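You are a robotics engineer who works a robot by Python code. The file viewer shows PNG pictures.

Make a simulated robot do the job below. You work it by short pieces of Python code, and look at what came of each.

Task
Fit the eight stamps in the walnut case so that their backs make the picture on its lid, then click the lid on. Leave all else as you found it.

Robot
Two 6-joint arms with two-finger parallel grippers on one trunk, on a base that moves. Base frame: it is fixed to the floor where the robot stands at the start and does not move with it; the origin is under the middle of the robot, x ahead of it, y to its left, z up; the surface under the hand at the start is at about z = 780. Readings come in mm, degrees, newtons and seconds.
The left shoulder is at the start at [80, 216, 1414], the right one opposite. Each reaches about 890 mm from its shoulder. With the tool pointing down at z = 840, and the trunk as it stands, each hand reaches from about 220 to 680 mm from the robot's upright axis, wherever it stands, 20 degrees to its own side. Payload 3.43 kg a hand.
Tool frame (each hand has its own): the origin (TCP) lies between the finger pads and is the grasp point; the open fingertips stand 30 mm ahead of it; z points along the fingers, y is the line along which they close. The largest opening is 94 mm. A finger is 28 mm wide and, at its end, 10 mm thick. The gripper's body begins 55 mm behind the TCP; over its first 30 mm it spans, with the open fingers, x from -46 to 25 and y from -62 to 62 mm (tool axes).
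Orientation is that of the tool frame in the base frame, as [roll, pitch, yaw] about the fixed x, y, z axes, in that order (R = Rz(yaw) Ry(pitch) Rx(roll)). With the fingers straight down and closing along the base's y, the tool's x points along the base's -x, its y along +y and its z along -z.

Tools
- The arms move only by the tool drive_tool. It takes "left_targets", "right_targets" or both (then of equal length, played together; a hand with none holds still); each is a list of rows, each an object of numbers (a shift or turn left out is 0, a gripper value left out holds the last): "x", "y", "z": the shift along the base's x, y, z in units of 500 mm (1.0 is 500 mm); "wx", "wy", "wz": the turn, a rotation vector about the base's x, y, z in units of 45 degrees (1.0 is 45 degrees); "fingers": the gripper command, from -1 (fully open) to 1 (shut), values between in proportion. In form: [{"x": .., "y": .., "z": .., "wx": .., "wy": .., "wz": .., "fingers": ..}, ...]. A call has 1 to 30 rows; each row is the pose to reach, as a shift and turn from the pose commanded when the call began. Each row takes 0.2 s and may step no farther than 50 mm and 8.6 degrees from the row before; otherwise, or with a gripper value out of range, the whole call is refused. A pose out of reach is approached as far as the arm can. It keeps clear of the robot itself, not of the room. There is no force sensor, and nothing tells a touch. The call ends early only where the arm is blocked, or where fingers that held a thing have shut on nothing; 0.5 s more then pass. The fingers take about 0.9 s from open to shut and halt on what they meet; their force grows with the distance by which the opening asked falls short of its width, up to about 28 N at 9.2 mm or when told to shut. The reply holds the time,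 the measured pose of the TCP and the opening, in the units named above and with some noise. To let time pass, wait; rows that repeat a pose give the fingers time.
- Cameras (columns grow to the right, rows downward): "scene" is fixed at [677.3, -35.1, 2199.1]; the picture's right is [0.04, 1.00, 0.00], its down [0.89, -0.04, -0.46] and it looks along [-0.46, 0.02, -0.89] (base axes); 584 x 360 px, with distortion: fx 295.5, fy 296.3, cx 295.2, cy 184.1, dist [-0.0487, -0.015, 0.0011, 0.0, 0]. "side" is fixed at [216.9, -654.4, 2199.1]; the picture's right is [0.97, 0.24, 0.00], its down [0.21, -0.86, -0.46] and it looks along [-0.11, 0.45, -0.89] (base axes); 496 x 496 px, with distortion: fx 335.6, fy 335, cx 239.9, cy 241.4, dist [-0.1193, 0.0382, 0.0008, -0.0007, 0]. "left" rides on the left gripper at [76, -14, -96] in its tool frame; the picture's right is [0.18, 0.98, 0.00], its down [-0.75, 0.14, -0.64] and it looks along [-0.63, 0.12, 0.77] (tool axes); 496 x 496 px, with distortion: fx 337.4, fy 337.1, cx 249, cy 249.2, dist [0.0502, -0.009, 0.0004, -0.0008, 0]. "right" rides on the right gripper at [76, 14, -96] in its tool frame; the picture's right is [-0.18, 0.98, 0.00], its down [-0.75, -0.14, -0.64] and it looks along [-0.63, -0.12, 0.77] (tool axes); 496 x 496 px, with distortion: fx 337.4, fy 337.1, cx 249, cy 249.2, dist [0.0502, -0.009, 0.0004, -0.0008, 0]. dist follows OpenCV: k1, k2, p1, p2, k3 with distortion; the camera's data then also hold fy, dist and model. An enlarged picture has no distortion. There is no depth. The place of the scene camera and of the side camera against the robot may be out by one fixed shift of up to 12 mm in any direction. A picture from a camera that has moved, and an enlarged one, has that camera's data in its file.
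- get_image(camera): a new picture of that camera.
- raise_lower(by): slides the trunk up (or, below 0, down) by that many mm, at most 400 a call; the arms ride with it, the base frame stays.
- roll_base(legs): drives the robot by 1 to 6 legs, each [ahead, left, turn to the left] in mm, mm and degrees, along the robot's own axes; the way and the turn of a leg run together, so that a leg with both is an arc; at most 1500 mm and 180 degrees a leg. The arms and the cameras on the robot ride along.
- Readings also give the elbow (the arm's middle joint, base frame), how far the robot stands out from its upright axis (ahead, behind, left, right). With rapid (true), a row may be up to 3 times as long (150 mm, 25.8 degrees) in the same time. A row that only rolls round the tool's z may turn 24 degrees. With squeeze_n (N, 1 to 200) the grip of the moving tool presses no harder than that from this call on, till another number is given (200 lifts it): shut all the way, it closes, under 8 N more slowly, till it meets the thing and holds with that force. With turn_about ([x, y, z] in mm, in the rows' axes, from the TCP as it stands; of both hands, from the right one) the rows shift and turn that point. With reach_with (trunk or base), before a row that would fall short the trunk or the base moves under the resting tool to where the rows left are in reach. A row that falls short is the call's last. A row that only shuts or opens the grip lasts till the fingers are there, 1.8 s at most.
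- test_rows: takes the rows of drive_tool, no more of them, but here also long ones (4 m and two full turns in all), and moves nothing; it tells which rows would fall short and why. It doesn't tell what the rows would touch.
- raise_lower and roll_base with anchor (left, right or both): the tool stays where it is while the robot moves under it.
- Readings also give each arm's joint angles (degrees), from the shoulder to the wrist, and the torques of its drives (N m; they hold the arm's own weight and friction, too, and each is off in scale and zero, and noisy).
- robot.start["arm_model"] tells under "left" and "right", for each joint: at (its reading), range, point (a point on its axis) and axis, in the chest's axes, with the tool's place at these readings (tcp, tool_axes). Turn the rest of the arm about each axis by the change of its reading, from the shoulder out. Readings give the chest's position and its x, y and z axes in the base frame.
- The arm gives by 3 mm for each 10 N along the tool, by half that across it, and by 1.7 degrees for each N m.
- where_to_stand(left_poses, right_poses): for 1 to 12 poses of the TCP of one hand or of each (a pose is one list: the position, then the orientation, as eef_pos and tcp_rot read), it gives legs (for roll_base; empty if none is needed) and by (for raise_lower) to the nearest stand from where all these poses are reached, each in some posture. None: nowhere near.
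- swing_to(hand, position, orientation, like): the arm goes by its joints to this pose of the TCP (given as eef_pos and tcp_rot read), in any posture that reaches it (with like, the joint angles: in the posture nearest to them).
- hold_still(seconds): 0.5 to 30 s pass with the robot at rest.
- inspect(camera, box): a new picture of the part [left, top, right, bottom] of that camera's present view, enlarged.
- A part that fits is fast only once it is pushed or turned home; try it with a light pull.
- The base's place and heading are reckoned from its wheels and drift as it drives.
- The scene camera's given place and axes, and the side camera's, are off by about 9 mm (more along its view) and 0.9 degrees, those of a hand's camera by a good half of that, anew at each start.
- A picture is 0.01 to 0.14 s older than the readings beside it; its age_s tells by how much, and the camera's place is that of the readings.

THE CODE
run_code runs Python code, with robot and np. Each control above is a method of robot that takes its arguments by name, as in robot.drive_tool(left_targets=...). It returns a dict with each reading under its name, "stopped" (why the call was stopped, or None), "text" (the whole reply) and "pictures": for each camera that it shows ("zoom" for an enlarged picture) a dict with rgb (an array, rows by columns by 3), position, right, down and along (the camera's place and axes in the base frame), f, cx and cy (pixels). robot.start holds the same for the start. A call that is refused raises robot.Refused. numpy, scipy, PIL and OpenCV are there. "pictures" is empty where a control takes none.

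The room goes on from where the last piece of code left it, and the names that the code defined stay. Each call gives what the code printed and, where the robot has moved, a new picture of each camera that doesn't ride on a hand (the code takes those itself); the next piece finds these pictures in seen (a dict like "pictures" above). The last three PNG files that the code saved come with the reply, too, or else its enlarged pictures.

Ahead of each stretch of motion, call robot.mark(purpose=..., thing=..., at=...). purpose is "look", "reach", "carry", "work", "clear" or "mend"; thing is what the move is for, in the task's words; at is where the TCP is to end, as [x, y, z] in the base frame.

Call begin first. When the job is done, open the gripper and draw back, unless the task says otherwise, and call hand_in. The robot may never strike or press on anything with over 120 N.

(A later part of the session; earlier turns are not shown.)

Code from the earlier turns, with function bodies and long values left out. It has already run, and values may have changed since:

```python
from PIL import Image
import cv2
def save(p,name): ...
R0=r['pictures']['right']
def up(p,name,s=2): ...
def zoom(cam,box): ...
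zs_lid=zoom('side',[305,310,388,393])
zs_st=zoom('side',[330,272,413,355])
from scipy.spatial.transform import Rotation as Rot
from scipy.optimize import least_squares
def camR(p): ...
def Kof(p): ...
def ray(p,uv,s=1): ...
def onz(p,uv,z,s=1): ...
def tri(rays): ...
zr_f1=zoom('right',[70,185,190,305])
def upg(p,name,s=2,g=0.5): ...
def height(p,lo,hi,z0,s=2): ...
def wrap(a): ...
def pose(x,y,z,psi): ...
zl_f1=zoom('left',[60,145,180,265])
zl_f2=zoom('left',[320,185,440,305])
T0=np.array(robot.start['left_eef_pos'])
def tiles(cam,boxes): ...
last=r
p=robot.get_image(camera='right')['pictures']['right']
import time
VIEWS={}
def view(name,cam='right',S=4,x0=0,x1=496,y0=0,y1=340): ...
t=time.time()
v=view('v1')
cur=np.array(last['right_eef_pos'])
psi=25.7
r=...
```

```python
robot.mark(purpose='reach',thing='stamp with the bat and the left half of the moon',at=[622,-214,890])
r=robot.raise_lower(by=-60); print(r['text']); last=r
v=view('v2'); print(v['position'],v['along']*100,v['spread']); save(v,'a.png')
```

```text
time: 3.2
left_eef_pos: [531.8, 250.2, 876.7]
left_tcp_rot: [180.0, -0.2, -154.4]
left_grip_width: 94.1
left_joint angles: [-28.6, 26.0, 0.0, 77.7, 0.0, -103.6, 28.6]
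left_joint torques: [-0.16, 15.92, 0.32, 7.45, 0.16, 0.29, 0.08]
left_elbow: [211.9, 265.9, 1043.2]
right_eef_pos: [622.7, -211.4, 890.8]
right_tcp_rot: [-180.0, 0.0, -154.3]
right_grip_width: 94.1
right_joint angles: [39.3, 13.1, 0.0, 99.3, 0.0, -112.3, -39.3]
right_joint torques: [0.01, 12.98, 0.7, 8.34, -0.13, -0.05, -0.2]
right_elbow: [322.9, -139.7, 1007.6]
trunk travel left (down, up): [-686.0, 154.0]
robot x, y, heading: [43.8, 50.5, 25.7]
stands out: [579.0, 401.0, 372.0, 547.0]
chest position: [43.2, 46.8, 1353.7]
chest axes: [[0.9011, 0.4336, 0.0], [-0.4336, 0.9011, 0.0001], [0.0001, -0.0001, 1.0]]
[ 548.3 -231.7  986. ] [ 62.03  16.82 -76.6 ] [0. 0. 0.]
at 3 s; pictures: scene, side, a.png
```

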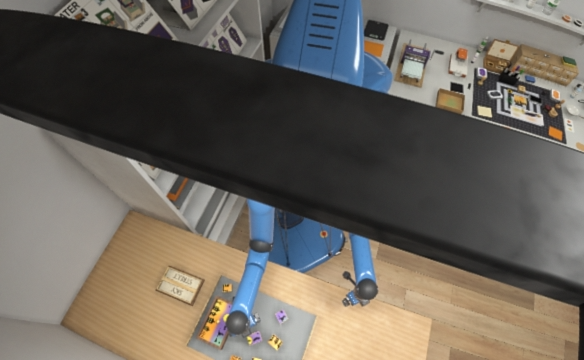

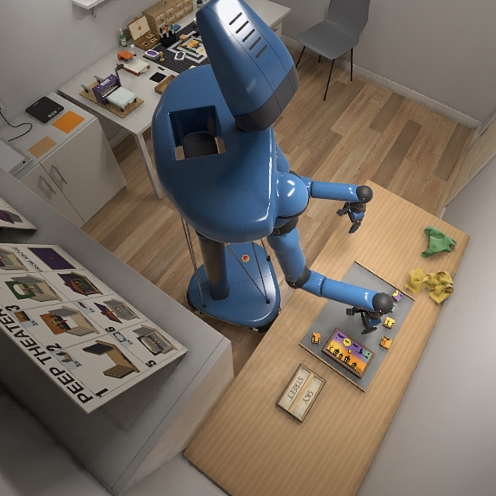

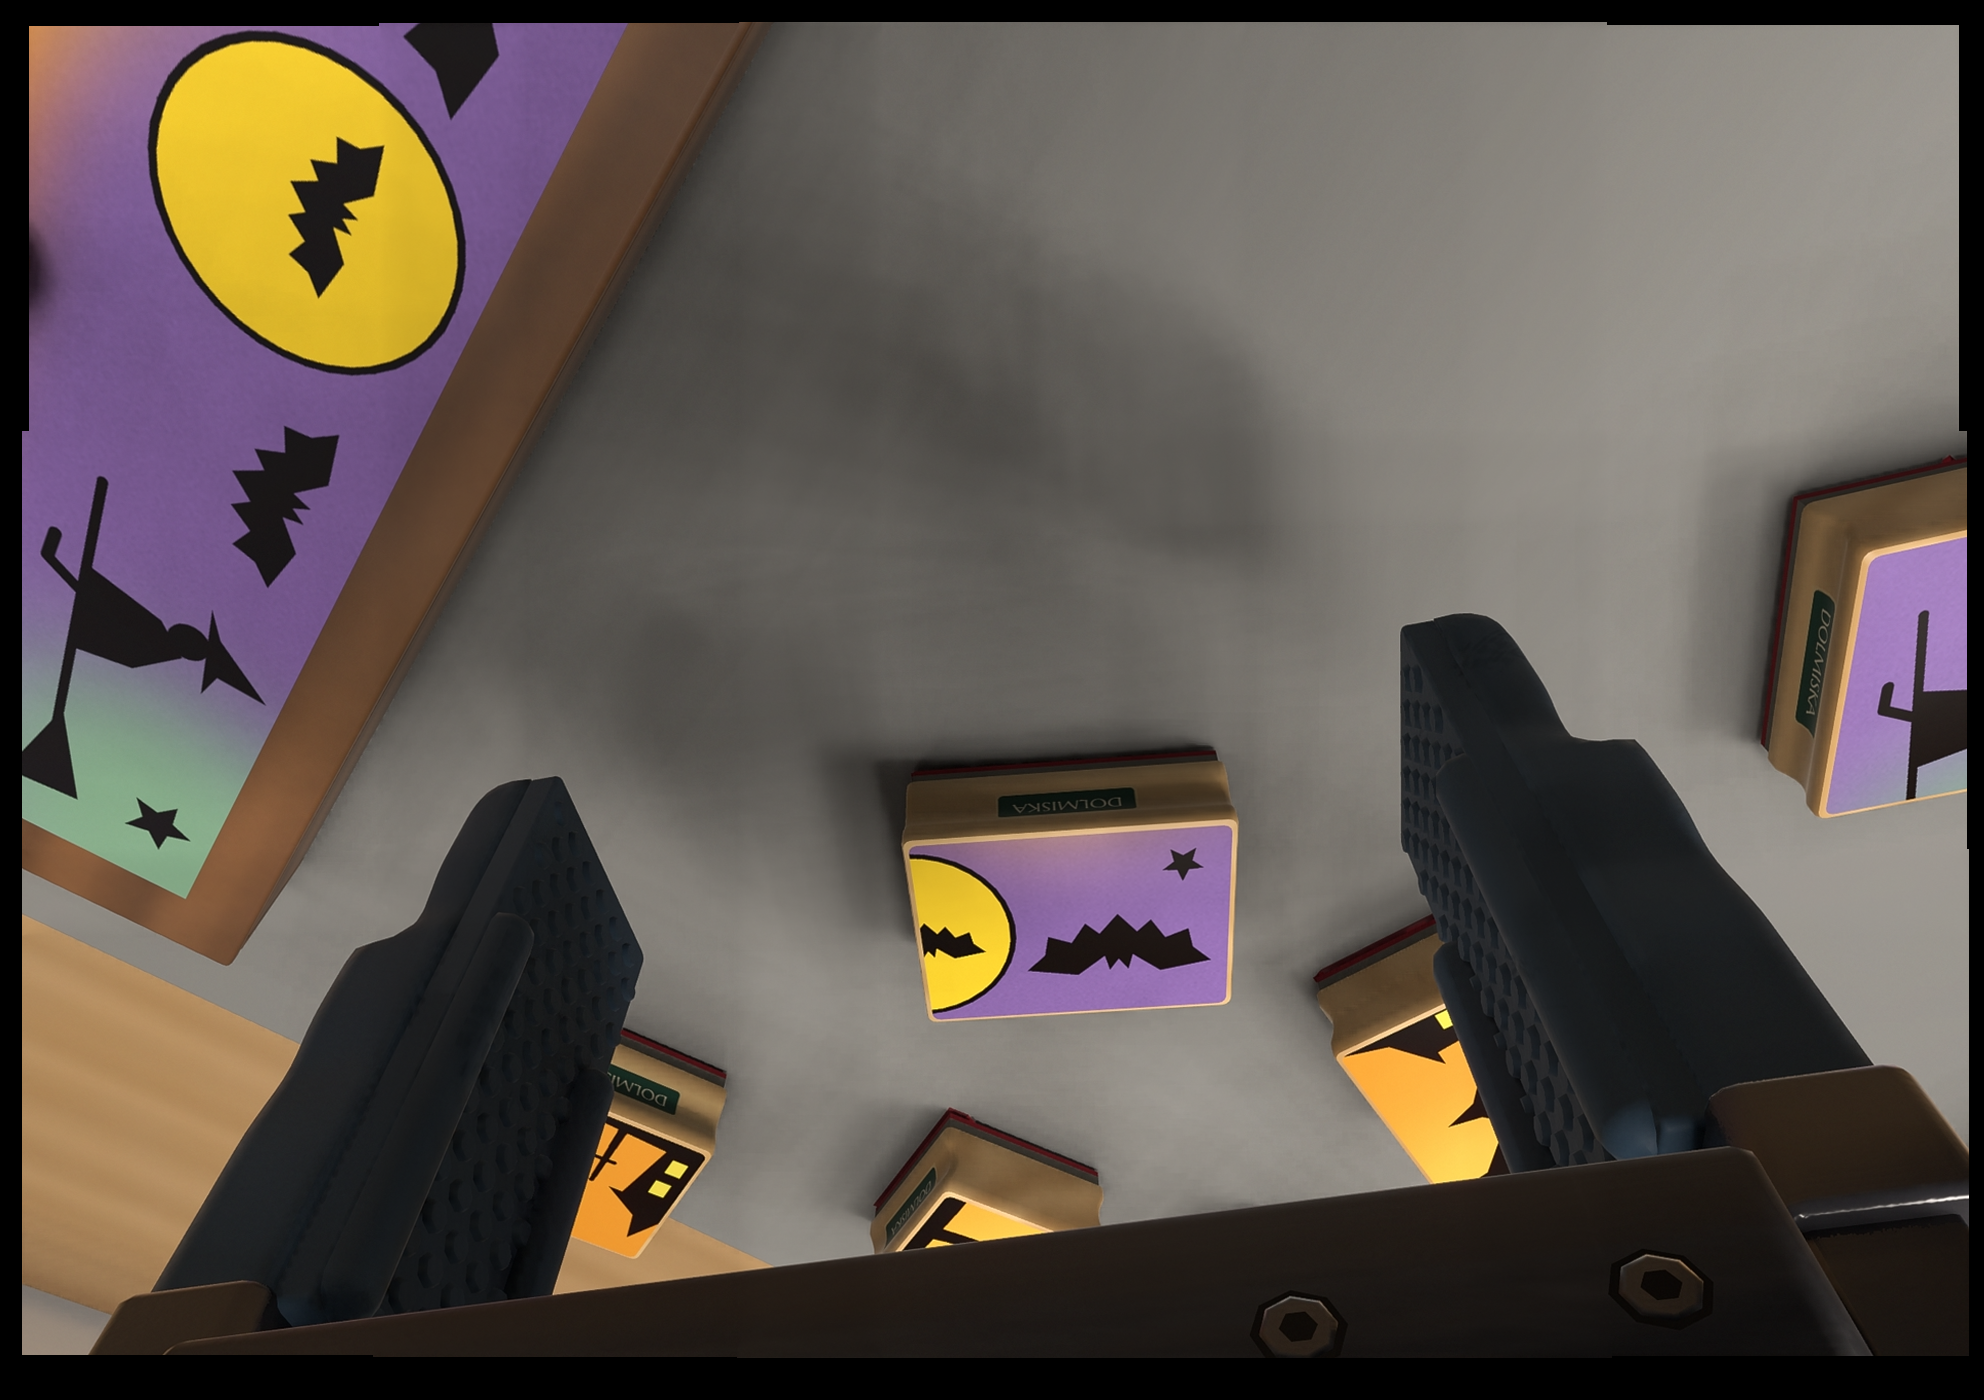

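```python
v1,v2=VIEWS['v1'],VIEWS['v2']
for a,b in [((1158,694),(1183,862)),((1030,794),(1028,971)),((1183,783),(1211,959)),((313,654),(157,824)),((332,722),(186,899)),((534,82),(384,146)),((476,204),(318,298)),((1756,471),(1924,611))]:
    print(tri([ray(v1,a),ray(v2,b)]))
def rect(p,c,z,s=1):
    Q=[onz(p,uv,z,s) for uv in c]; print(np.mean(Q,0),[round(float(np.linalg.norm(Q[(i+1)%4]-Q[i])),1) for i in range(4)],[round(float(np.degrees(np.arctan2(*(Q[(i+1)%4]-Q[i])[1::-1]))),1) for i in range(4)])
for zz in (800,805):
    rect(v2,[(902,842),(1239,818),(1231,1003),(928,1022)],zz); rect(v1,[(925,674),(1204,654),(1200,825),(945,842)],zz)
```

```text
(array([ 657.77, -171.94,  808.62]), [0.6, 0.6])
(array([ 686.74, -189.21,  806.86]), [0.7, 0.7])
(array([ 675.61, -160.24,  807.79]), [0.6, 0.6])
(array([ 693.2 , -329.23,  806.64]), [1.0, 1.0])
(array([ 706.79, -326.07,  807.42]), [1.0, 1.0])
(array([ 591.07, -295.13,  799.37]), [0.8, 0.8])
(array([ 609.1 , -302.21,  802.92]), [0.9, 0.9])
(array([591.34, -86.64, 808.43]), [0.0, 0.0])
[ 680.27 -181.94  800.  ] [55.0, 39.4, 55.1, 39.3] [109.9, 19.6, -70.2, -160.5]
[ 679.38 -183.72  800.  ] [54.9, 39.6, 55.0, 39.6] [109.4, 19.4, -70.5, -160.6]
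[ 676.72 -183.27  805.  ] [53.5, 38.4, 53.6, 38.3] [109.9, 19.6, -70.2, -160.5]
[ 676.71 -184.76  805.  ] [53.8, 38.8, 53.8, 38.8] [109.4, 19.4, -70.5, -160.6]
at 3 s; pictures: none, as the robot has not moved
```

```python
CMD=np.array([622.7,-211.6,890.5,25.7]); GW=94.0; LOG=[]
def fcmd(w): return float(np.clip(1-2*w/94.,-1,1))
def send(P,W=None,**kw):
    """P: rows of absolute x,y,z,psi; W: openings"""
    global CMD,GW,last
    rows=[]
    for i,q in enumerate(P):
        d=np.array(q,float)-CMD
        row=dict(x=d[0]/500,y=d[1]/500,z=d[2]/500,wz=d[3]/45)
        if W is not None and W[i] is not None: row['fingers']=fcmd(W[i])
        rows.append({k:float(x) for k,x in row.items()})
    r=robot.drive_tool(right_targets=rows,**kw); last=r
    CMD=np.array(P[-1],float)
    if W is not None and W[-1] is not None: GW=W[-1]
    LOG.append((CMD.copy(),r))
    print('t',r['time'],'stopped:',r['stopped'],'cmd',CMD,'read',r['right_eef_pos'],r['right_tcp_rot'],'grip',r['right_grip_width'],'chest z',r['chest position'][2],'tq',r['right_joint torques'])
    if r['stopped']: print(r['text'])
    return r
def ease(n):
    t=np.arange(1,n+1)/n
    a=min(0.5,2.0/n)
    vmax=1/(1-a)
    return np.where(t<a,vmax*t*t/(2*a),np.where(t>1-a,1-vmax*(1-t)**2/(2*a),vmax*(t-a/2)))
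def line(goal,step=40,nmin=2):
    goal=np.array(goal,float); d=goal-CMD
    for n in range(nmin,31):
        s=ease(n); m=np.diff(np.r_[0,s]).max()
        if m*np.linalg.norm(d[:3])<=step and m*abs(d[3])<=8.4: break
    return [CMD+d*k for k in s],s
def go(goal,w=None,step=40,nmin=2,**kw):
    P,s=line(goal,step,nmin)
    return send(P,None if w is None else [w]*len(P),**kw)
robot.mark(purpose='reach',thing='stamp with the bat and the left half of the moon',at=[674,-185,830])
r=go([674,-185,868,-70.3],w=58)
print(r['text']); print(r['pictures'].keys())
v=view('v3'); print(v['position'],v['along']*100,v['spread']); save(v,'a.png')
```

```text
t 6.5 stopped: None cmd [ 674.  -185.   868.   -70.3] read [672.2, -187.3, 867.3] [-179.8, 0.2, 109.5] grip 57.9 chest z 1353.7 tq [-0.21, 15.77, 0.79, 9.18, -0.19, -0.24, -0.19]
time: 6.5
left_eef_pos: [531.9, 250.3, 876.4]
left_tcp_rot: [180.0, -0.2, -154.4]
left_grip_width: 94.1
left_joint angles: [-28.6, 25.9, 0.0, 77.6, 0.0, -103.6, 28.6]
left_joint torques: [-0.97, 16.0, -0.14, 7.11, 0.13, 0.19, 0.1]
left_elbow: [211.9, 265.9, 1043.2]
right_eef_pos: [672.2, -187.3, 867.3]
right_tcp_rot: [-179.8, 0.2, 109.5]
right_grip_width: 57.9
right_joint angles: [34.8, 19.3, 0.0, 86.2, -0.2, -105.6, 61.4]
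right_joint torques: [-0.21, 15.77, 0.79, 9.18, -0.19, -0.24, -0.19]
right_elbow: [364.8, -134.2, 1026.9]
right joints allow a turn about the tool's z of: [110.0, -230.0]
trunk travel left (down, up): [-686.0, 154.0]
robot x, y, heading: [43.8, 50.5, 25.7]
stands out: [579.0, 401.0, 372.0, 537.0]
chest position: [43.4, 47.0, 1353.7]
chest axes: [[0.9011, 0.4336, -0.0002], [-0.4336, 0.9011, 0.0001], [0.0002, 0.0, 1.0]]
dict_keys([])
[ 662.6 -109.9  965.1] [  9.81 -63.71 -76.45] [0. 0. 0.]
at 6 s; pictures: scene, side, a.png
```

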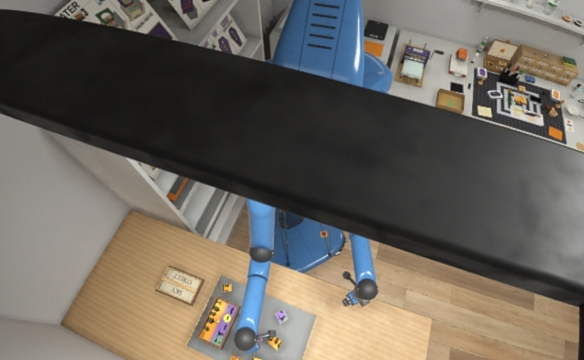

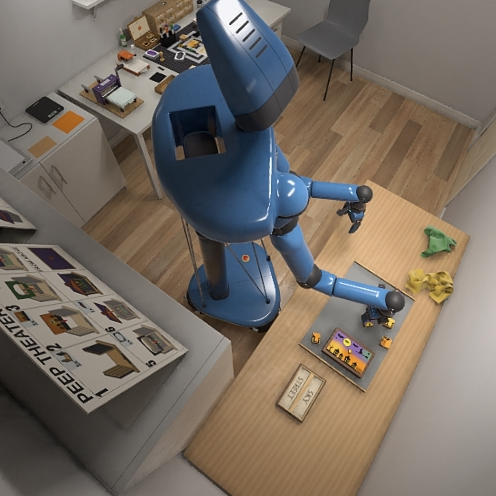

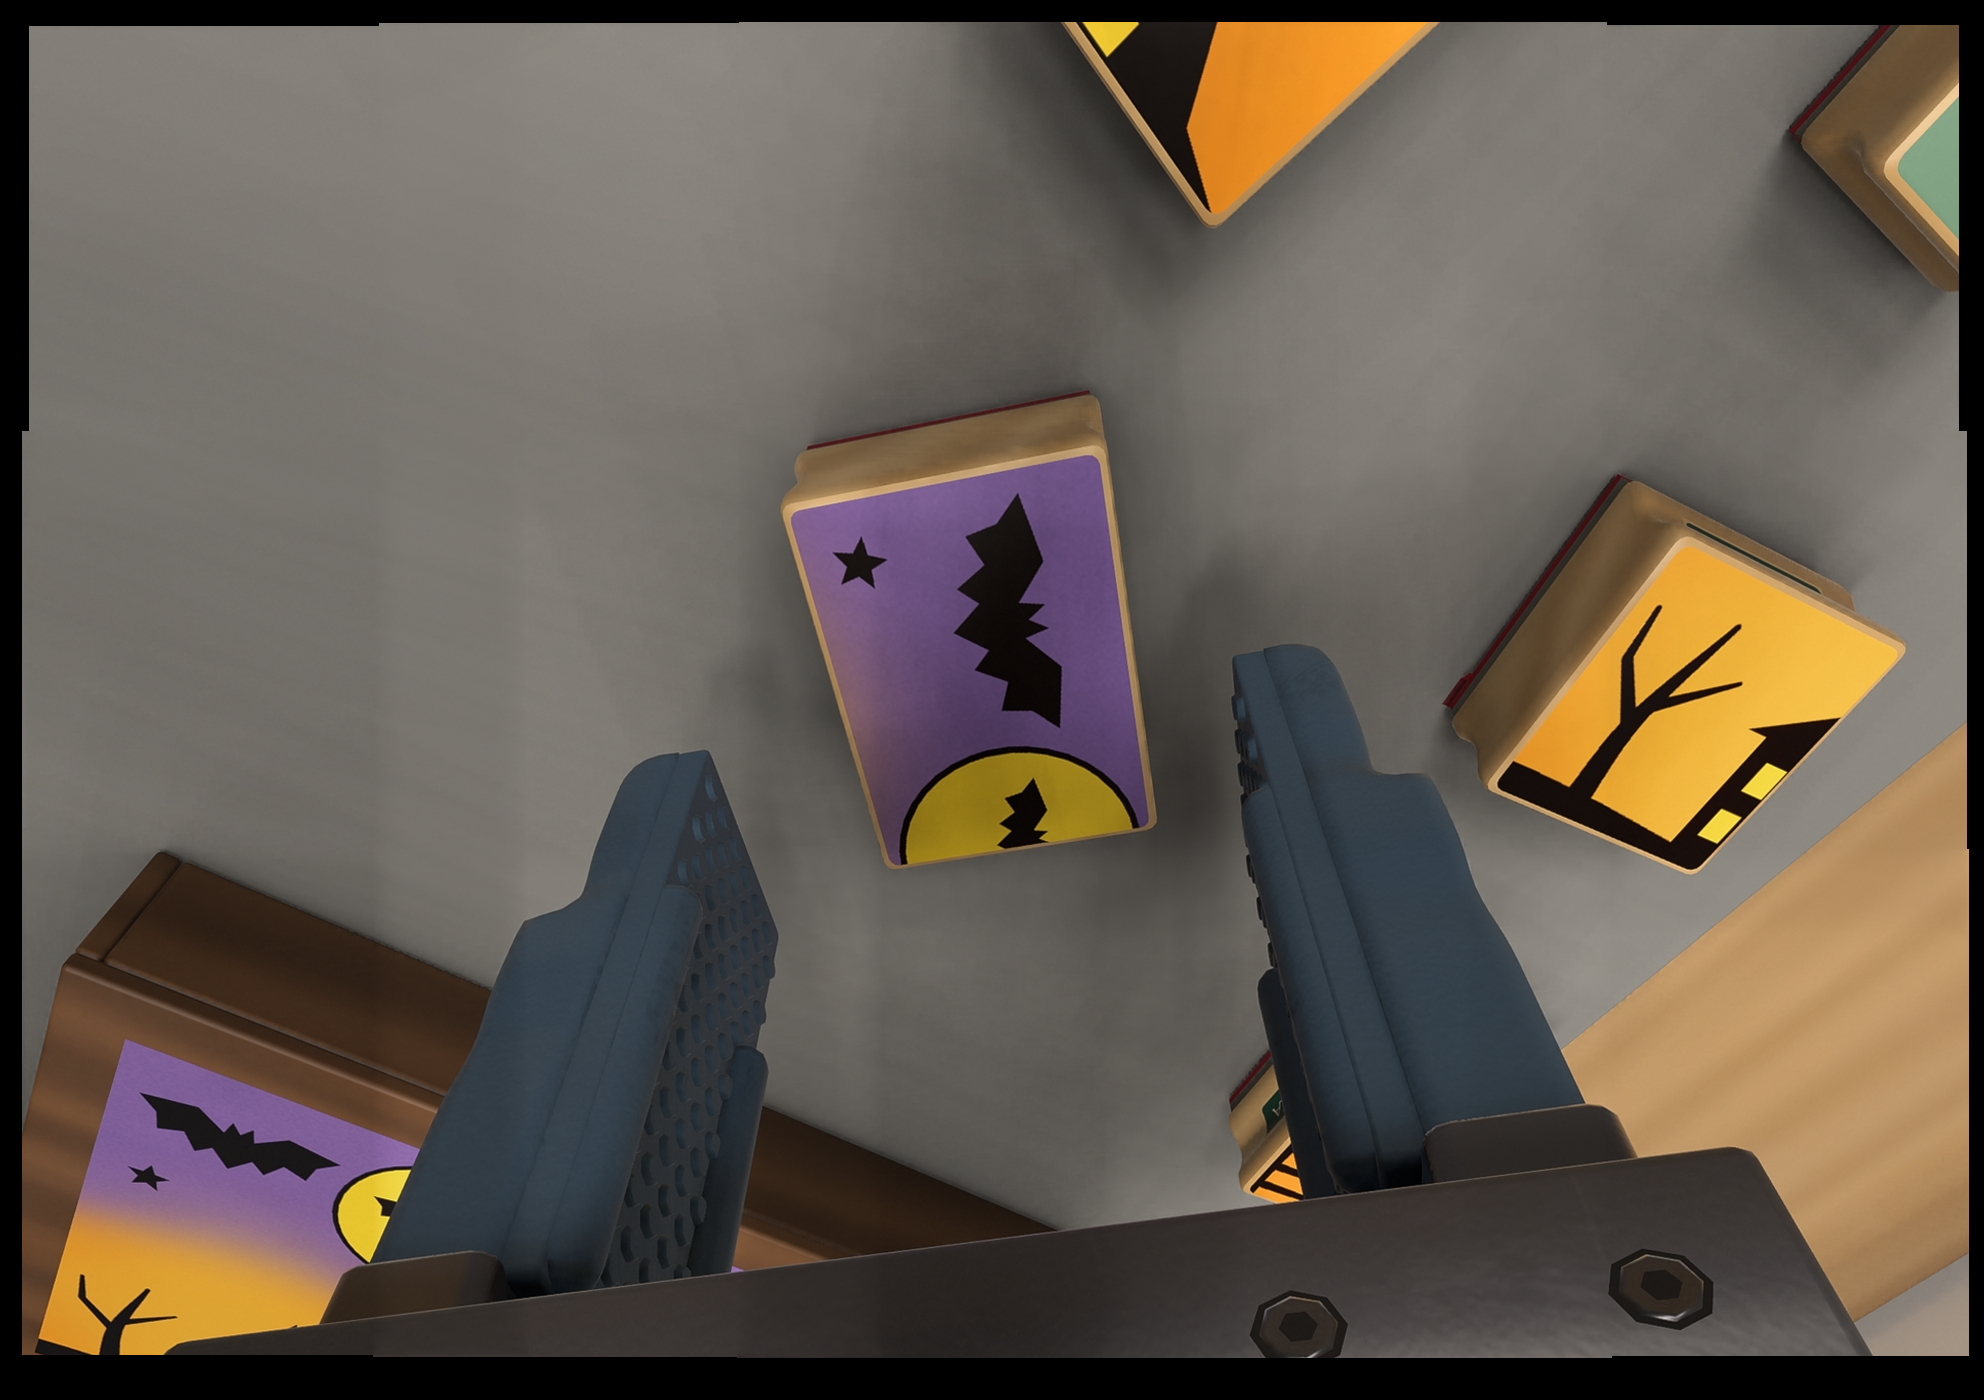

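```python
al=np.array([-0.6308,-0.1190,0.7668]); al/=np.linalg.norm(al); ri=np.cross([0,0,-1.],al); ri/=np.linalg.norm(ri); dn=np.cross(al,ri)
MR=np.array([ri,dn,al]).T; MT=np.array([75.9,14.3,-96.0]); print(MR.T*100)
def tool_of(p):
    Rt=camR(p)@MR.T; return Rt,np.array(p['position'])-Rt@MT
AM=robot.start['arm_model']['right']
def fk(r):
    Rt=np.eye(3);tt=np.zeros(3)
    for j in range(7):
        ax=np.array(AM['axis'][j]); 
        if np.linalg.norm(ax)<.5: continue
        Rj=Rot.from_rotvec(ax/np.linalg.norm(ax)*np.radians(r['right_joint angles'][j]-AM['at'][j])).as_matrix(); pj=np.array(AM['point'][j])
        tt=tt+Rt@(pj-Rj@pj); Rt=Rt@Rj
    C=np.array(r['chest axes']).T
    return C@Rt@np.array(AM['tool_axes']).T, C@(Rt@np.array(AM['tcp'])+tt)+np.array(r['chest position'])
def show(Rt,t): return t,Rot.from_matrix(Rt).as_euler('xyz',degrees=True)
v3=VIEWS['v3']
for p in (R0,v1,v2,v3): print(show(*tool_of(p)))
print('fk',show(*fk(robot.start)),show(*fk(last)))
def nray(p,uv,s=1):
    uv=(np.array(uv,float)+0.5)/s-0.5
    return np.array([(uv[0]-p['cx'])/p['f'],(uv[1]-p['cy'])/p['f'],1.])
def crop(p,c,w=60,k=8,g=0.6):
    x,y=int(c[0]),int(c[1]); a=(p['rgb'][y-w//2:y+w//2,x-w//2:x+w//2]/255.)**g*255
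    return cv2.resize(a.astype(np.uint8),None,fx=k,fy=k,interpolation=cv2.INTER_CUBIC)
for nm,p,pts in (('94',v2,[(559,776),(644,958),(1401,625),(1402,845),(531,780),(1434,619)]),('58',v3,[(709,750),(779,936),(1233,656),(679,754),(1264,650)])):
    for uv in pts:
        d=MR@nray(p,uv); print(nm,uv,d[:2]/d[2]*100)
Image.fromarray(np.vstack([np.hstack([crop(v2,(545,785)),crop(v2,(1420,630)),crop(v2,(640,958))]),np.hstack([crop(v3,(695,760)),crop(v3,(1250,660)),crop(v3,(775,936))])])).save('a.png')
```

```text
[[-18.54  98.27   0.  ]
 [-75.35 -14.21 -64.19]
 [-63.08 -11.9   76.68]]
(array([ 410.44, -485.03,  949.84]), array([-179.97,    0.02, -179.98]))
(array([ 622.74, -214.59,  949.52]), array([ 179.88,   -0.04, -154.28]))
(array([ 622.94, -211.45,  890.09]), array([ 179.97,    0.07, -154.2 ]))
(array([ 674.41, -186.57,  869.37]), array([-179.81,    0.17,  109.62]))
fk (array([ 409.42, -486.63,  949.8 ]), array([-180.  ,   -0.01,  179.99])) (array([ 672.94, -187.69,  868.25]), array([-179.82,    0.12,  109.44]))
94 (559, 776) [-51.4  -47.51]
94 (644, 958) [-71.51 -47.31]
94 (1401, 625) [-50.81  22.79]
94 (1402, 845) [-71.82  22.96]
94 (531, 780) [-51.33 -50.01]
94 (1434, 619) [-50.78  25.33]
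58 (709, 750) [-51.37 -34.18]
58 (779, 936) [-71.35 -34.03]
58 (1233, 656) [-51.     9.63]
58 (679, 754) [-51.27 -36.78]
58 (1264, 650) [-50.94  12.09]
at 6 s; pictures: a.png
```

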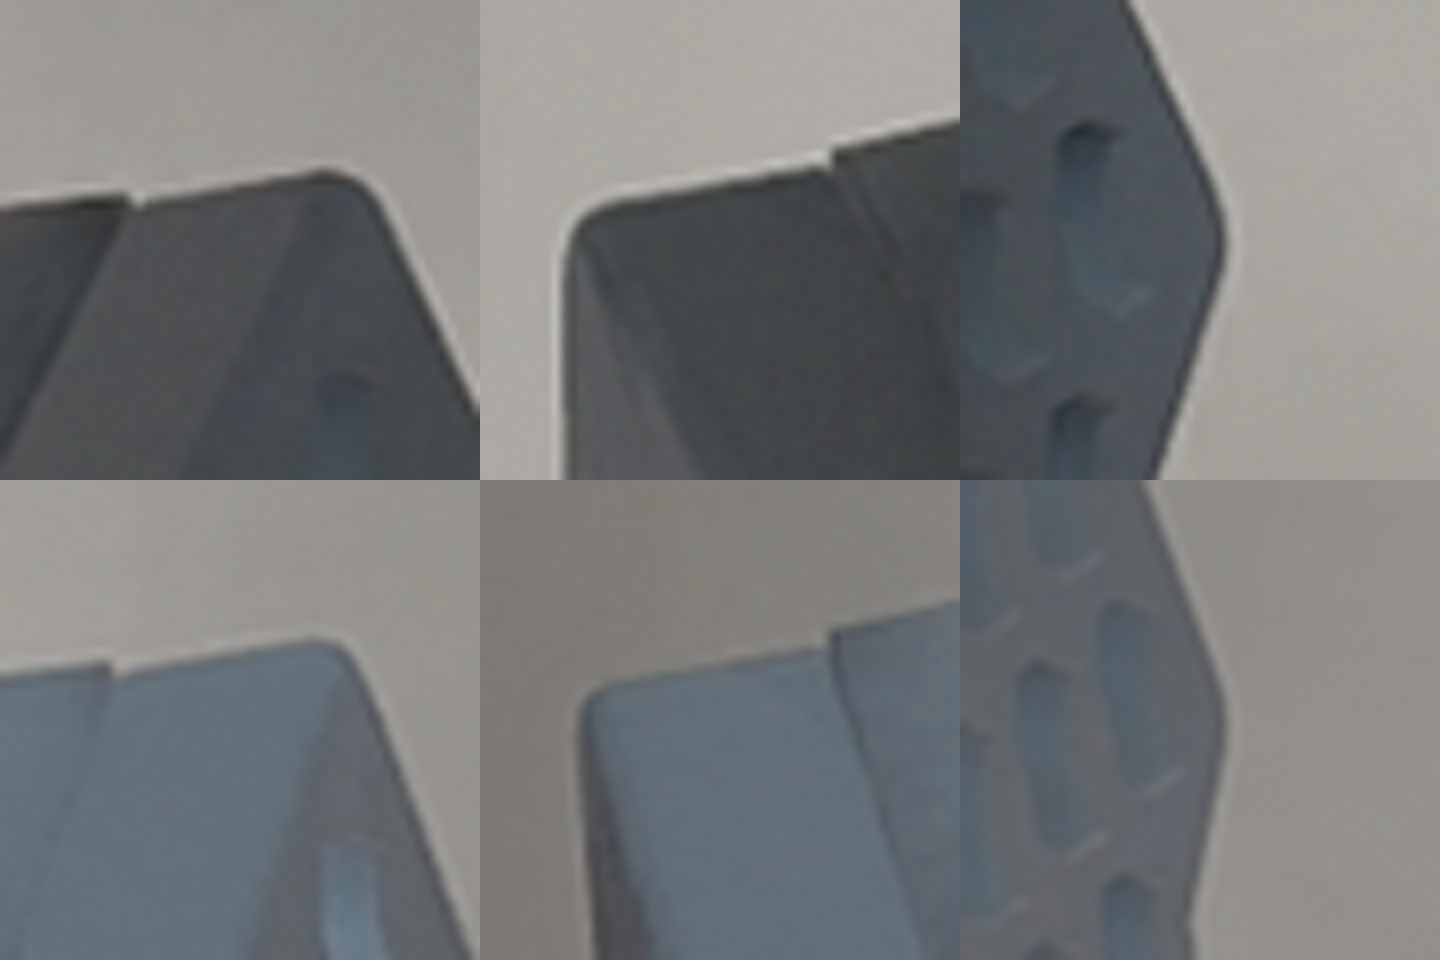

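```python
OBS={'v1':dict(s_star=(1158,694),s_A=(1030,794),s_B=(1183,783),s_sb=(994,776),l_star=(313,654),l_c=(332,722),l_m1=(534,82),l_m2=(476,204),l_b1=(485,318),l_b2=(419,446),l_hat=(410,549),l_fb=(587,61),s_wb=(1756,471),s_t1=(1061,1061),s_t2=(1045,1092),s_t3=(1012,1098),s_t4=(985,1107),s_h1=(1299,873),s_h2=(1384,882)),
'v2':dict(s_star=(1183,862),s_A=(1028,971),s_B=(1211,959),s_sb=(986,951),l_star=(157,824),l_c=(186,899),l_m1=(384,146),l_m2=(318,298),l_b1=(339,435),l_b2=(268,588),l_hat=(266,705),l_fb=(451,119),s_wb=(1924,611),s_h1=(1346,1055),s_h2=(1447,1064)),
'v3':dict(s_star=(860,563),s_A=(1060,728),s_B=(1018,493),s_sb=(1034,778),s_t1=(1660,606),s_t2=(1740,625),s_t3=(1742,683),s_t4=(1748,730),s_h1=(1210,211),l_fb=(340,1165))}
FING=[(94.1,'n',-1,(530.6,778.8)),(94.1,'n',1,(1433.4,618.5)),(57.9,'n',-1,(678.4,752.2)),(57.9,'n',1,(1263.4,648.6)),
      (94.1,'a',-1,(558.5,775)),(94.1,'a',1,(1400.6,626.2)),(57.9,'a',-1,(707.4,748.7)),(57.9,'a',1,(1231.6,656.4)),(94.1,'b',-1,(643.8,957.5)),(57.9,'b',-1,(778.8,935.5))]
names=sorted({k for o in OBS.values() for k in o}); vn=list(OBS)
def pj(p,Rc,tc,X):
    c=(np.atleast_2d(X)-tc)@Rc; return np.c_[c[:,0]/c[:,2]*p['f']+p['cx'],c[:,1]/c[:,2]*p['f']+p['cy']]
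def res(x):
    Rm=Rot.from_rotvec(np.radians(x[:3])).as_matrix()@MR; tm=MT+x[3:6]; zs,zl,xn,cn,ca,hw=x[6:12]; out=[]
    for w,k,sg,uv in FING:
        X=[xn,sg*(w/2+cn),30] if k=='n' else [hw if k=='a' else -hw,sg*(w/2+ca),30]
        out+=list((pj(v2,Rm,tm,np.array(X))[0]-uv)/0.7)
    out.append((hw-14)/0.2)
    for i,n in enumerate(vn):
        d=x[12+6*i:18+6*i]; Rt,t=tool_of(VIEWS[n]); Rt=Rot.from_rotvec(np.radians(d[:3])).as_matrix()@Rt; t=t+d[3:]
        k=2 if n=='v1' else 1
        out+=list(d[:3]/0.07/k)+list(d[3:]/1.0/k)
        for m,uv in OBS[n].items():
            j=12+6*len(vn)+2*names.index(m); X=np.array([x[j],x[j+1],zs if m[0]=='s' else zl])
            out+=list((pj(VIEWS[n],Rt@Rm,t+Rt@tm,X)[0]-uv)/1.0)
    return np.array(out)
x0=np.r_[0,0,0,8,2,-10,805,815,14,4,1,14,np.zeros(18),np.concatenate([onz(v1,OBS['v1'][m],800)[:2] for m in names])]
s=least_squares(res,x0,loss='soft_l1'); x=s.x; cov=np.linalg.inv(s.jac.T@s.jac)
print(x[:12]); print(np.sqrt(np.diag(cov))[:12]); print(x[12:30].reshape(3,6)); print(np.round(s.fun,1))
CR=Rot.from_rotvec(np.radians(x[:3])).as_matrix()@MR; CT=MT+x[3:6]
```

```text
[  0.08  -0.29   0.38   8.35   3.29 -10.36 812.09 819.09  14.     4.43   0.98  13.8 ]
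[0.14 0.17 0.08 0.5  0.45 0.46 1.79 1.81 0.08 0.13 0.12 0.07]
[[ 0.01 -0.08  0.06  0.56  1.02  0.47]
 [ 0.    0.02 -0.02  0.35 -0.59  0.58]
 [ 0.01  0.   -0.   -0.53  0.29 -0.78]]
[-0.2 -0.4  0.   0.1 -0.   0.2 -0.2  0.2  0.6  0.1  0.1 -0.1  0.3  0.1  0.  -0.5 -0.  -0.3 -0.5  0.8 -1.   0.  -0.6  0.4  0.3  0.5  0.2  0.6  0.2
 -0.7 -0.2 -0.1 -0.1 -0.   0.1  0.2  0.2 -0.1  0.3  0.3  0.2 -0.3  0.  -0.2 -0.7  0.2  0.3  0.3 -0.4  0.   0.  -0.1 -0.3  0.6  0.2  0.5  0.3  0.2
  0.7 -1.2 -1.1 -0.6  0.3  0.2 -0.1  0.   0.3 -0.2  0.3 -0.6  0.6  0.6  0.3  0.  -0.8  0.2 -0.4 -0.2  0.2 -0.1 -0.2  0.1 -0.2 -0.2 -0.1  0.2 -0.
  0.2  0.5 -0.2 -0.2 -0.2  0.3 -0.1  0.1  0.1  0.2 -0.2 -0.  -0.2  0.1  0.1  0.  -0.  -0.5  0.3 -0.8 -0.2  1.1  0.5 -0.5  0.3  0.1 -0.2 -0.2 -0.
  0.3 -0.1  0.2 -0.2  0.   0.2 -0.4 -0.2 -0.3 -0.1 -0.2]
at 6 s; pictures: none, as the robot has not moved
```

```python
from scipy.ndimage import map_coordinates, gaussian_filter1d
for i,n in enumerate(vn):
    d=x[12+6*i:18+6*i]; Rt,t=tool_of(VIEWS[n]); VIEWS[n]['Rt']=Rot.from_rotvec(np.radians(d[:3])).as_matrix()@Rt; VIEWS[n]['t']=t+d[3:]
PTS={m:x[30+2*i:32+2*i] for i,m in enumerate(names)}
def cam(v): return v['Rt']@CR, v['t']+v['Rt']@CT
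def proj(v,X): return pj(v,*cam(v),X)
def back(v,uv,z):
    Rc,tc=cam(v); uv=np.atleast_2d(np.array(uv,float)); d=np.c_[(uv[:,0]-v['cx'])/v['f'],(uv[:,1]-v['cy'])/v['f'],np.ones(len(uv))]@Rc.T
    return tc+d*((z-tc[2])/d[:,2])[:,None]
def Rz(a): return Rot.from_euler('z',a,degrees=True).as_matrix()
def frame(q): # x,y,z,ang,tilt about own x, tilt about own y
    return Rz(q[3])@Rot.from_rotvec(np.radians([q[4],q[5],0])).as_matrix(),np.array(q[:3],float)
def samp(v,uv):
    if 'lab' not in v: v['lab']=cv2.cvtColor(v['rgb'],cv2.COLOR_RGB2LAB)
    return np.stack([map_coordinates(v['lab'][...,c],[uv[...,1],uv[...,0]],order=1,output=np.float32) for c in range(3)],-1)
def label_pts(v,q,L,D,inn=1.5,out=1.2,skip=()):
    R,t=frame(q); pts=[]; ss=np.arange(-inn,out,0.04)
    for e,(nx,ny) in enumerate([(1,0),(-1,0),(0,1),(0,-1)]):
        if e in skip: continue
        h=(D if nx else L)/2-2.5
        for a in np.arange(-h,h+.01,0.8):
            n=np.array([nx,ny,0.]); tv=np.array([abs(ny),abs(nx),0.]); c=n*[L/2,D/2,0]+tv*a
            uvs=[proj(v,(c+tv*k+ss[:,None]*n)@R.T+t) for k in (-.25,0,.25)]
            if uvs[1].min()<30 or uvs[1][:,0].max()>1950: continue
            pr=np.mean([samp(v,u) for u in uvs],0)*[0.6,1.5,1.5]
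            g=np.linalg.norm(gaussian_filter1d(pr,2.5,axis=0,order=1),axis=1)
            k=[i for i in range(2,len(g)-2) if g[i]>=g[i-1] and g[i]>g[i+1] and g[i]>max(1.3,0.25*g.max())]
            if k: pts.append((e,*uvs[1][k[0]]))
    return np.array(pts)
def fit_label(v,q,L,D,free,iters=3,inn=1.5,skip=(),verbose=True):
    p=np.r_[q,np.zeros(6-len(q)),L,D].astype(float); idx=['x','y','z','a','rx','ry','L','D']; fi=[idx.index(k) for k in free.split()]
    Rc,tc=cam(v)
    for it in range(iters):
        P=label_pts(v,p[:6],p[6],p[7],inn=inn if it==0 else (0.9 if it==1 else 0.5),out=inn if it==0 else (0.8 if it==1 else 0.5),skip=skip)
        e=P[:,0].astype(int); d=np.c_[(P[:,1]-v['cx'])/v['f'],(P[:,2]-v['cy'])/v['f'],np.ones(len(P))]@Rc.T
        def f(y):
            pp=p.copy(); pp[fi]=y; R,t=frame(pp); o=(tc-t)@R; dd=d@R; X=o+dd*(-o[2]/dd[:,2])[:,None]
            return np.choose(e,[X[:,0]-pp[6]/2,-X[:,0]-pp[6]/2,X[:,1]-pp[7]/2,-X[:,1]-pp[7]/2])
        s=least_squares(f,p[fi],loss='soft_l1',f_scale=0.05); s=least_squares(f,s.x,loss='cauchy',f_scale=0.06); p[fi]=s.x
    if verbose: print('label',p,'inl',[f"{(np.abs(s.fun[e==k])<0.12).sum()}/{(e==k).sum()}" for k in range(4)])
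    return p
def from_corners(v,c,z):
    # corners: picture's top-left, top-right, bottom-right, bottom-left
    Q=back(v,c,z); a=(Q[1]-Q[0]+Q[2]-Q[3])/2; b=(Q[0]-Q[3]+Q[1]-Q[2])/2
    dvec=a+np.array([b[1],-b[0],0])
    return np.r_[Q.mean(0),np.degrees(np.arctan2(dvec[1],dvec[0])),0,0],np.linalg.norm(a),np.linalg.norm(b)
def rectpts(p,dz=0,grow=0):
    R,t=frame(p); L,D=p[6]/2+grow,p[7]/2+grow
    return np.array([[-L,D,dz],[L,D,dz],[L,-D,dz],[-L,-D,dz]])@R.T+t
def draw(v,polys,name,box=None,s=1):
    a=((v['rgb']/255.)**0.8*255).astype(np.uint8)
    for X,col in polys: cv2.polylines(a,[np.round(proj(v,X)*16).astype(np.int32)],True,col,1,cv2.LINE_AA,4)
    if box: a=a[box[1]:box[3],box[0]:box[2]]
    if s!=1: a=cv2.resize(a,None,fx=s,fy=s,interpolation=cv2.INTER_AREA if s<1 else cv2.INTER_CUBIC)
    Image.fromarray(a).save(name)
ZS=812.1
ST={}
for n,v,c in [('moon1',v1,[(1196,822),(949,838),(930,680),(1199,660)]),('moon1',v2,[(1226,1000),(933,1018),(908,847),(1233,824)]),('moon1',v3,[(1098,453),(1152,826),(890,866),(789,513)]),
              ('tree',v1,[(1094,1062),(1020,1151),(892,1100),(960,1007)]),('tree',v3,[(1685,543),(1901,648),(1693,872),(1495,784)]),('witch',v1,[(1942,371),(1896,608),(1687,652),(1708,423)])]:
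    ST[n]=fit_label(v,*from_corners(v,c,ZS),'x y a L D')
draw(v3,[(rectpts(ST[n]),(0,255,0)) for n in ST],'a.png',box=(700,350,1950,950))
# scale from the side camera
SD=dict(s_star=(zs_st,(401.5,510)),s_A=(zs_st,(473,575)),s_B=(zs_st,(451,491)),s_wb=(zs_st,(241,250)),l_star=(zs_lid,(743,518)),l_c=(zs_lid,(785,519)),l_fb=(zs_lid,(452,316)),s_t1=(zs_st,(671,547)),s_t2=(zs_st,(699,557)),s_t3=(zs_st,(711,578)))
A=np.array([onz(p,uv,ZS if m[0]=='s' else 819,2)[:2] for m,(p,uv) in SD.items()]); B=np.array([PTS[m] for m in SD])
a=(A-A.mean(0))@[1,1j]; b=(B-B.mean(0))@[1,1j]; k=(b*a.conj()).sum()/(abs(a)**2).sum(); print(abs(k),np.degrees(np.angle(k)),B.mean(0)-A.mean(0),np.round(b-k*a,1))
```

```text
label [ 672.85 -184.08  812.1   -70.7     0.      0.     53.01   37.93] inl ['37/42', '42/42', '61/61', '61/61']
label [ 672.89 -184.08  812.1   -70.73    0.      0.     53.03   37.96] inl ['38/42', '42/42', '61/61', '61/61']
label [ 672.7  -183.99  812.1   -70.67    0.      0.     53.11   37.96] inl ['39/42', '42/42', '61/61', '61/61']
label [ 767.7  -175.32  812.1   -15.25    0.      0.     35.89   38.5 ] inl ['18/42', '41/42', '39/39', '39/39']
label [ 767.55 -175.49  812.1   -15.2     0.      0.     35.97   37.98] inl ['18/42', '42/42', '39/39', '39/39']
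label [591.96 -67.49 812.1   28.55   0.     0.    43.96  37.95] inl ['42/42', '40/42', '49/49', '49/49']
1.0138288128502597 0.07855158868538051 [9.89 7.31] [-0.2+0.5j  0.4+0.5j -0. +0.2j  0.3-0.6j -0.5+0.6j -1. -0.j   0.4-1.5j -0.2-0.1j  0.6+0.4j  0.2-0.1j]
at 6 s; pictures: a.png
```

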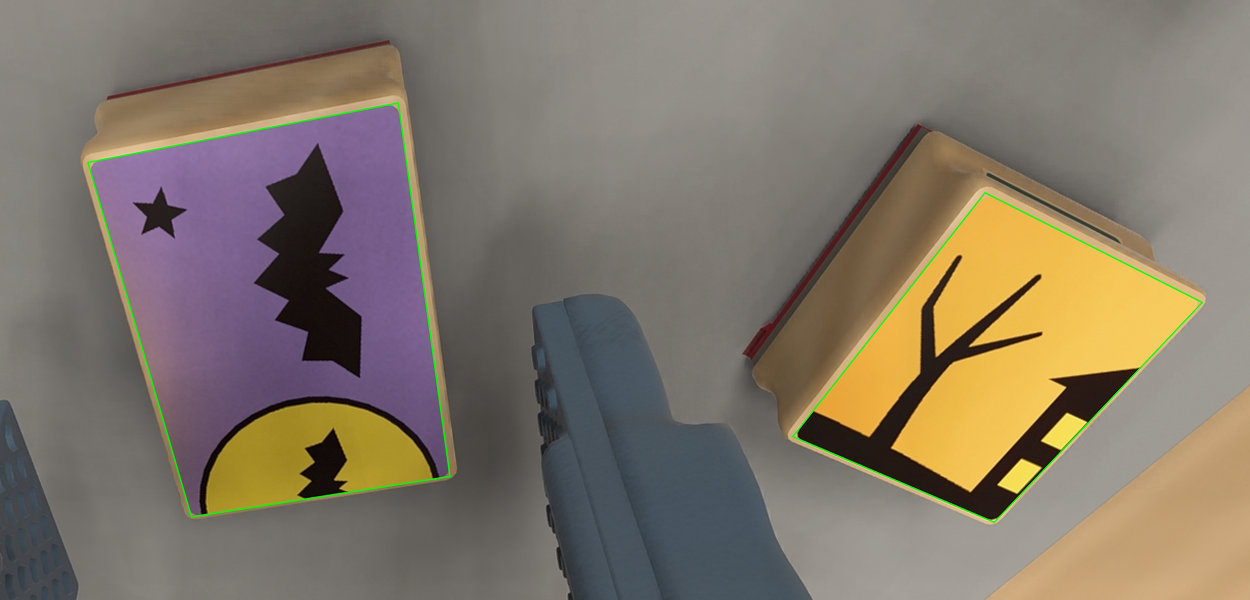

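```python
off=CMD[:3]-v3['t']
for n in vn: VIEWS[n]['t']=VIEWS[n]['t']+off
for n in ST: ST[n][:3]+=off
ZS+=off[2]; print(off,ZS)
def look(name,**kw):
    v=view(name,**kw); Rt,t=tool_of(v); R2,t2=fk(last)
    R3=Rot.from_euler('xyz',last['right_tcp_rot'],degrees=True).as_matrix()
    v['Rt']=Rot.from_matrix([Rt,R2,R3]).mean().as_matrix(); v['t']=CMD[:3].copy(); v['cmd']=CMD.copy(); v['read']=last
    e=Rot.from_matrix(v['Rt']).as_euler('xyz',degrees=True)
    print(name,'pic-cmd',t-CMD[:3],'fk-cmd',t2-CMD[:3],'read-cmd',np.array(last['right_eef_pos'])-CMD[:3],'rot err',np.array([wrap(e[0]-180),e[1],wrap(e[2]-180-CMD[3])]))
    return v
p=ST['moon1']
robot.mark(purpose='reach',thing='stamp with the bat and the left half of the moon',at=[float(p[0]),float(p[1]),float(ZS+21)])
P,_=line([p[0],p[1],ZS+21,p[3]],step=16)
r=send(P+[P[-1]],[None]*len(P)+[0],squeeze_n=14)
v=look('g1'); save(v,'a.png')
```

```text
[ 0.11  1.28 -0.6 ] 811.504398521953
t 9.0 stopped: None cmd [ 672.82 -182.71  832.5   -70.67] read [673.4, -183.9, 830.1] [-179.6, 0.1, 109.1] grip 39.1 chest z 1353.7 tq [-0.07, 15.82, 0.93, 9.13, -0.17, -0.07, -0.17]
g1 pic-cmd [ 0.3   1.38 -1.69] fk-cmd [-0.25 -1.15 -1.09] read-cmd [ 0.58 -1.19 -2.4 ] rot err [ 0.36  0.12 -0.19]
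at 9 s; pictures: scene, side, a.png
```

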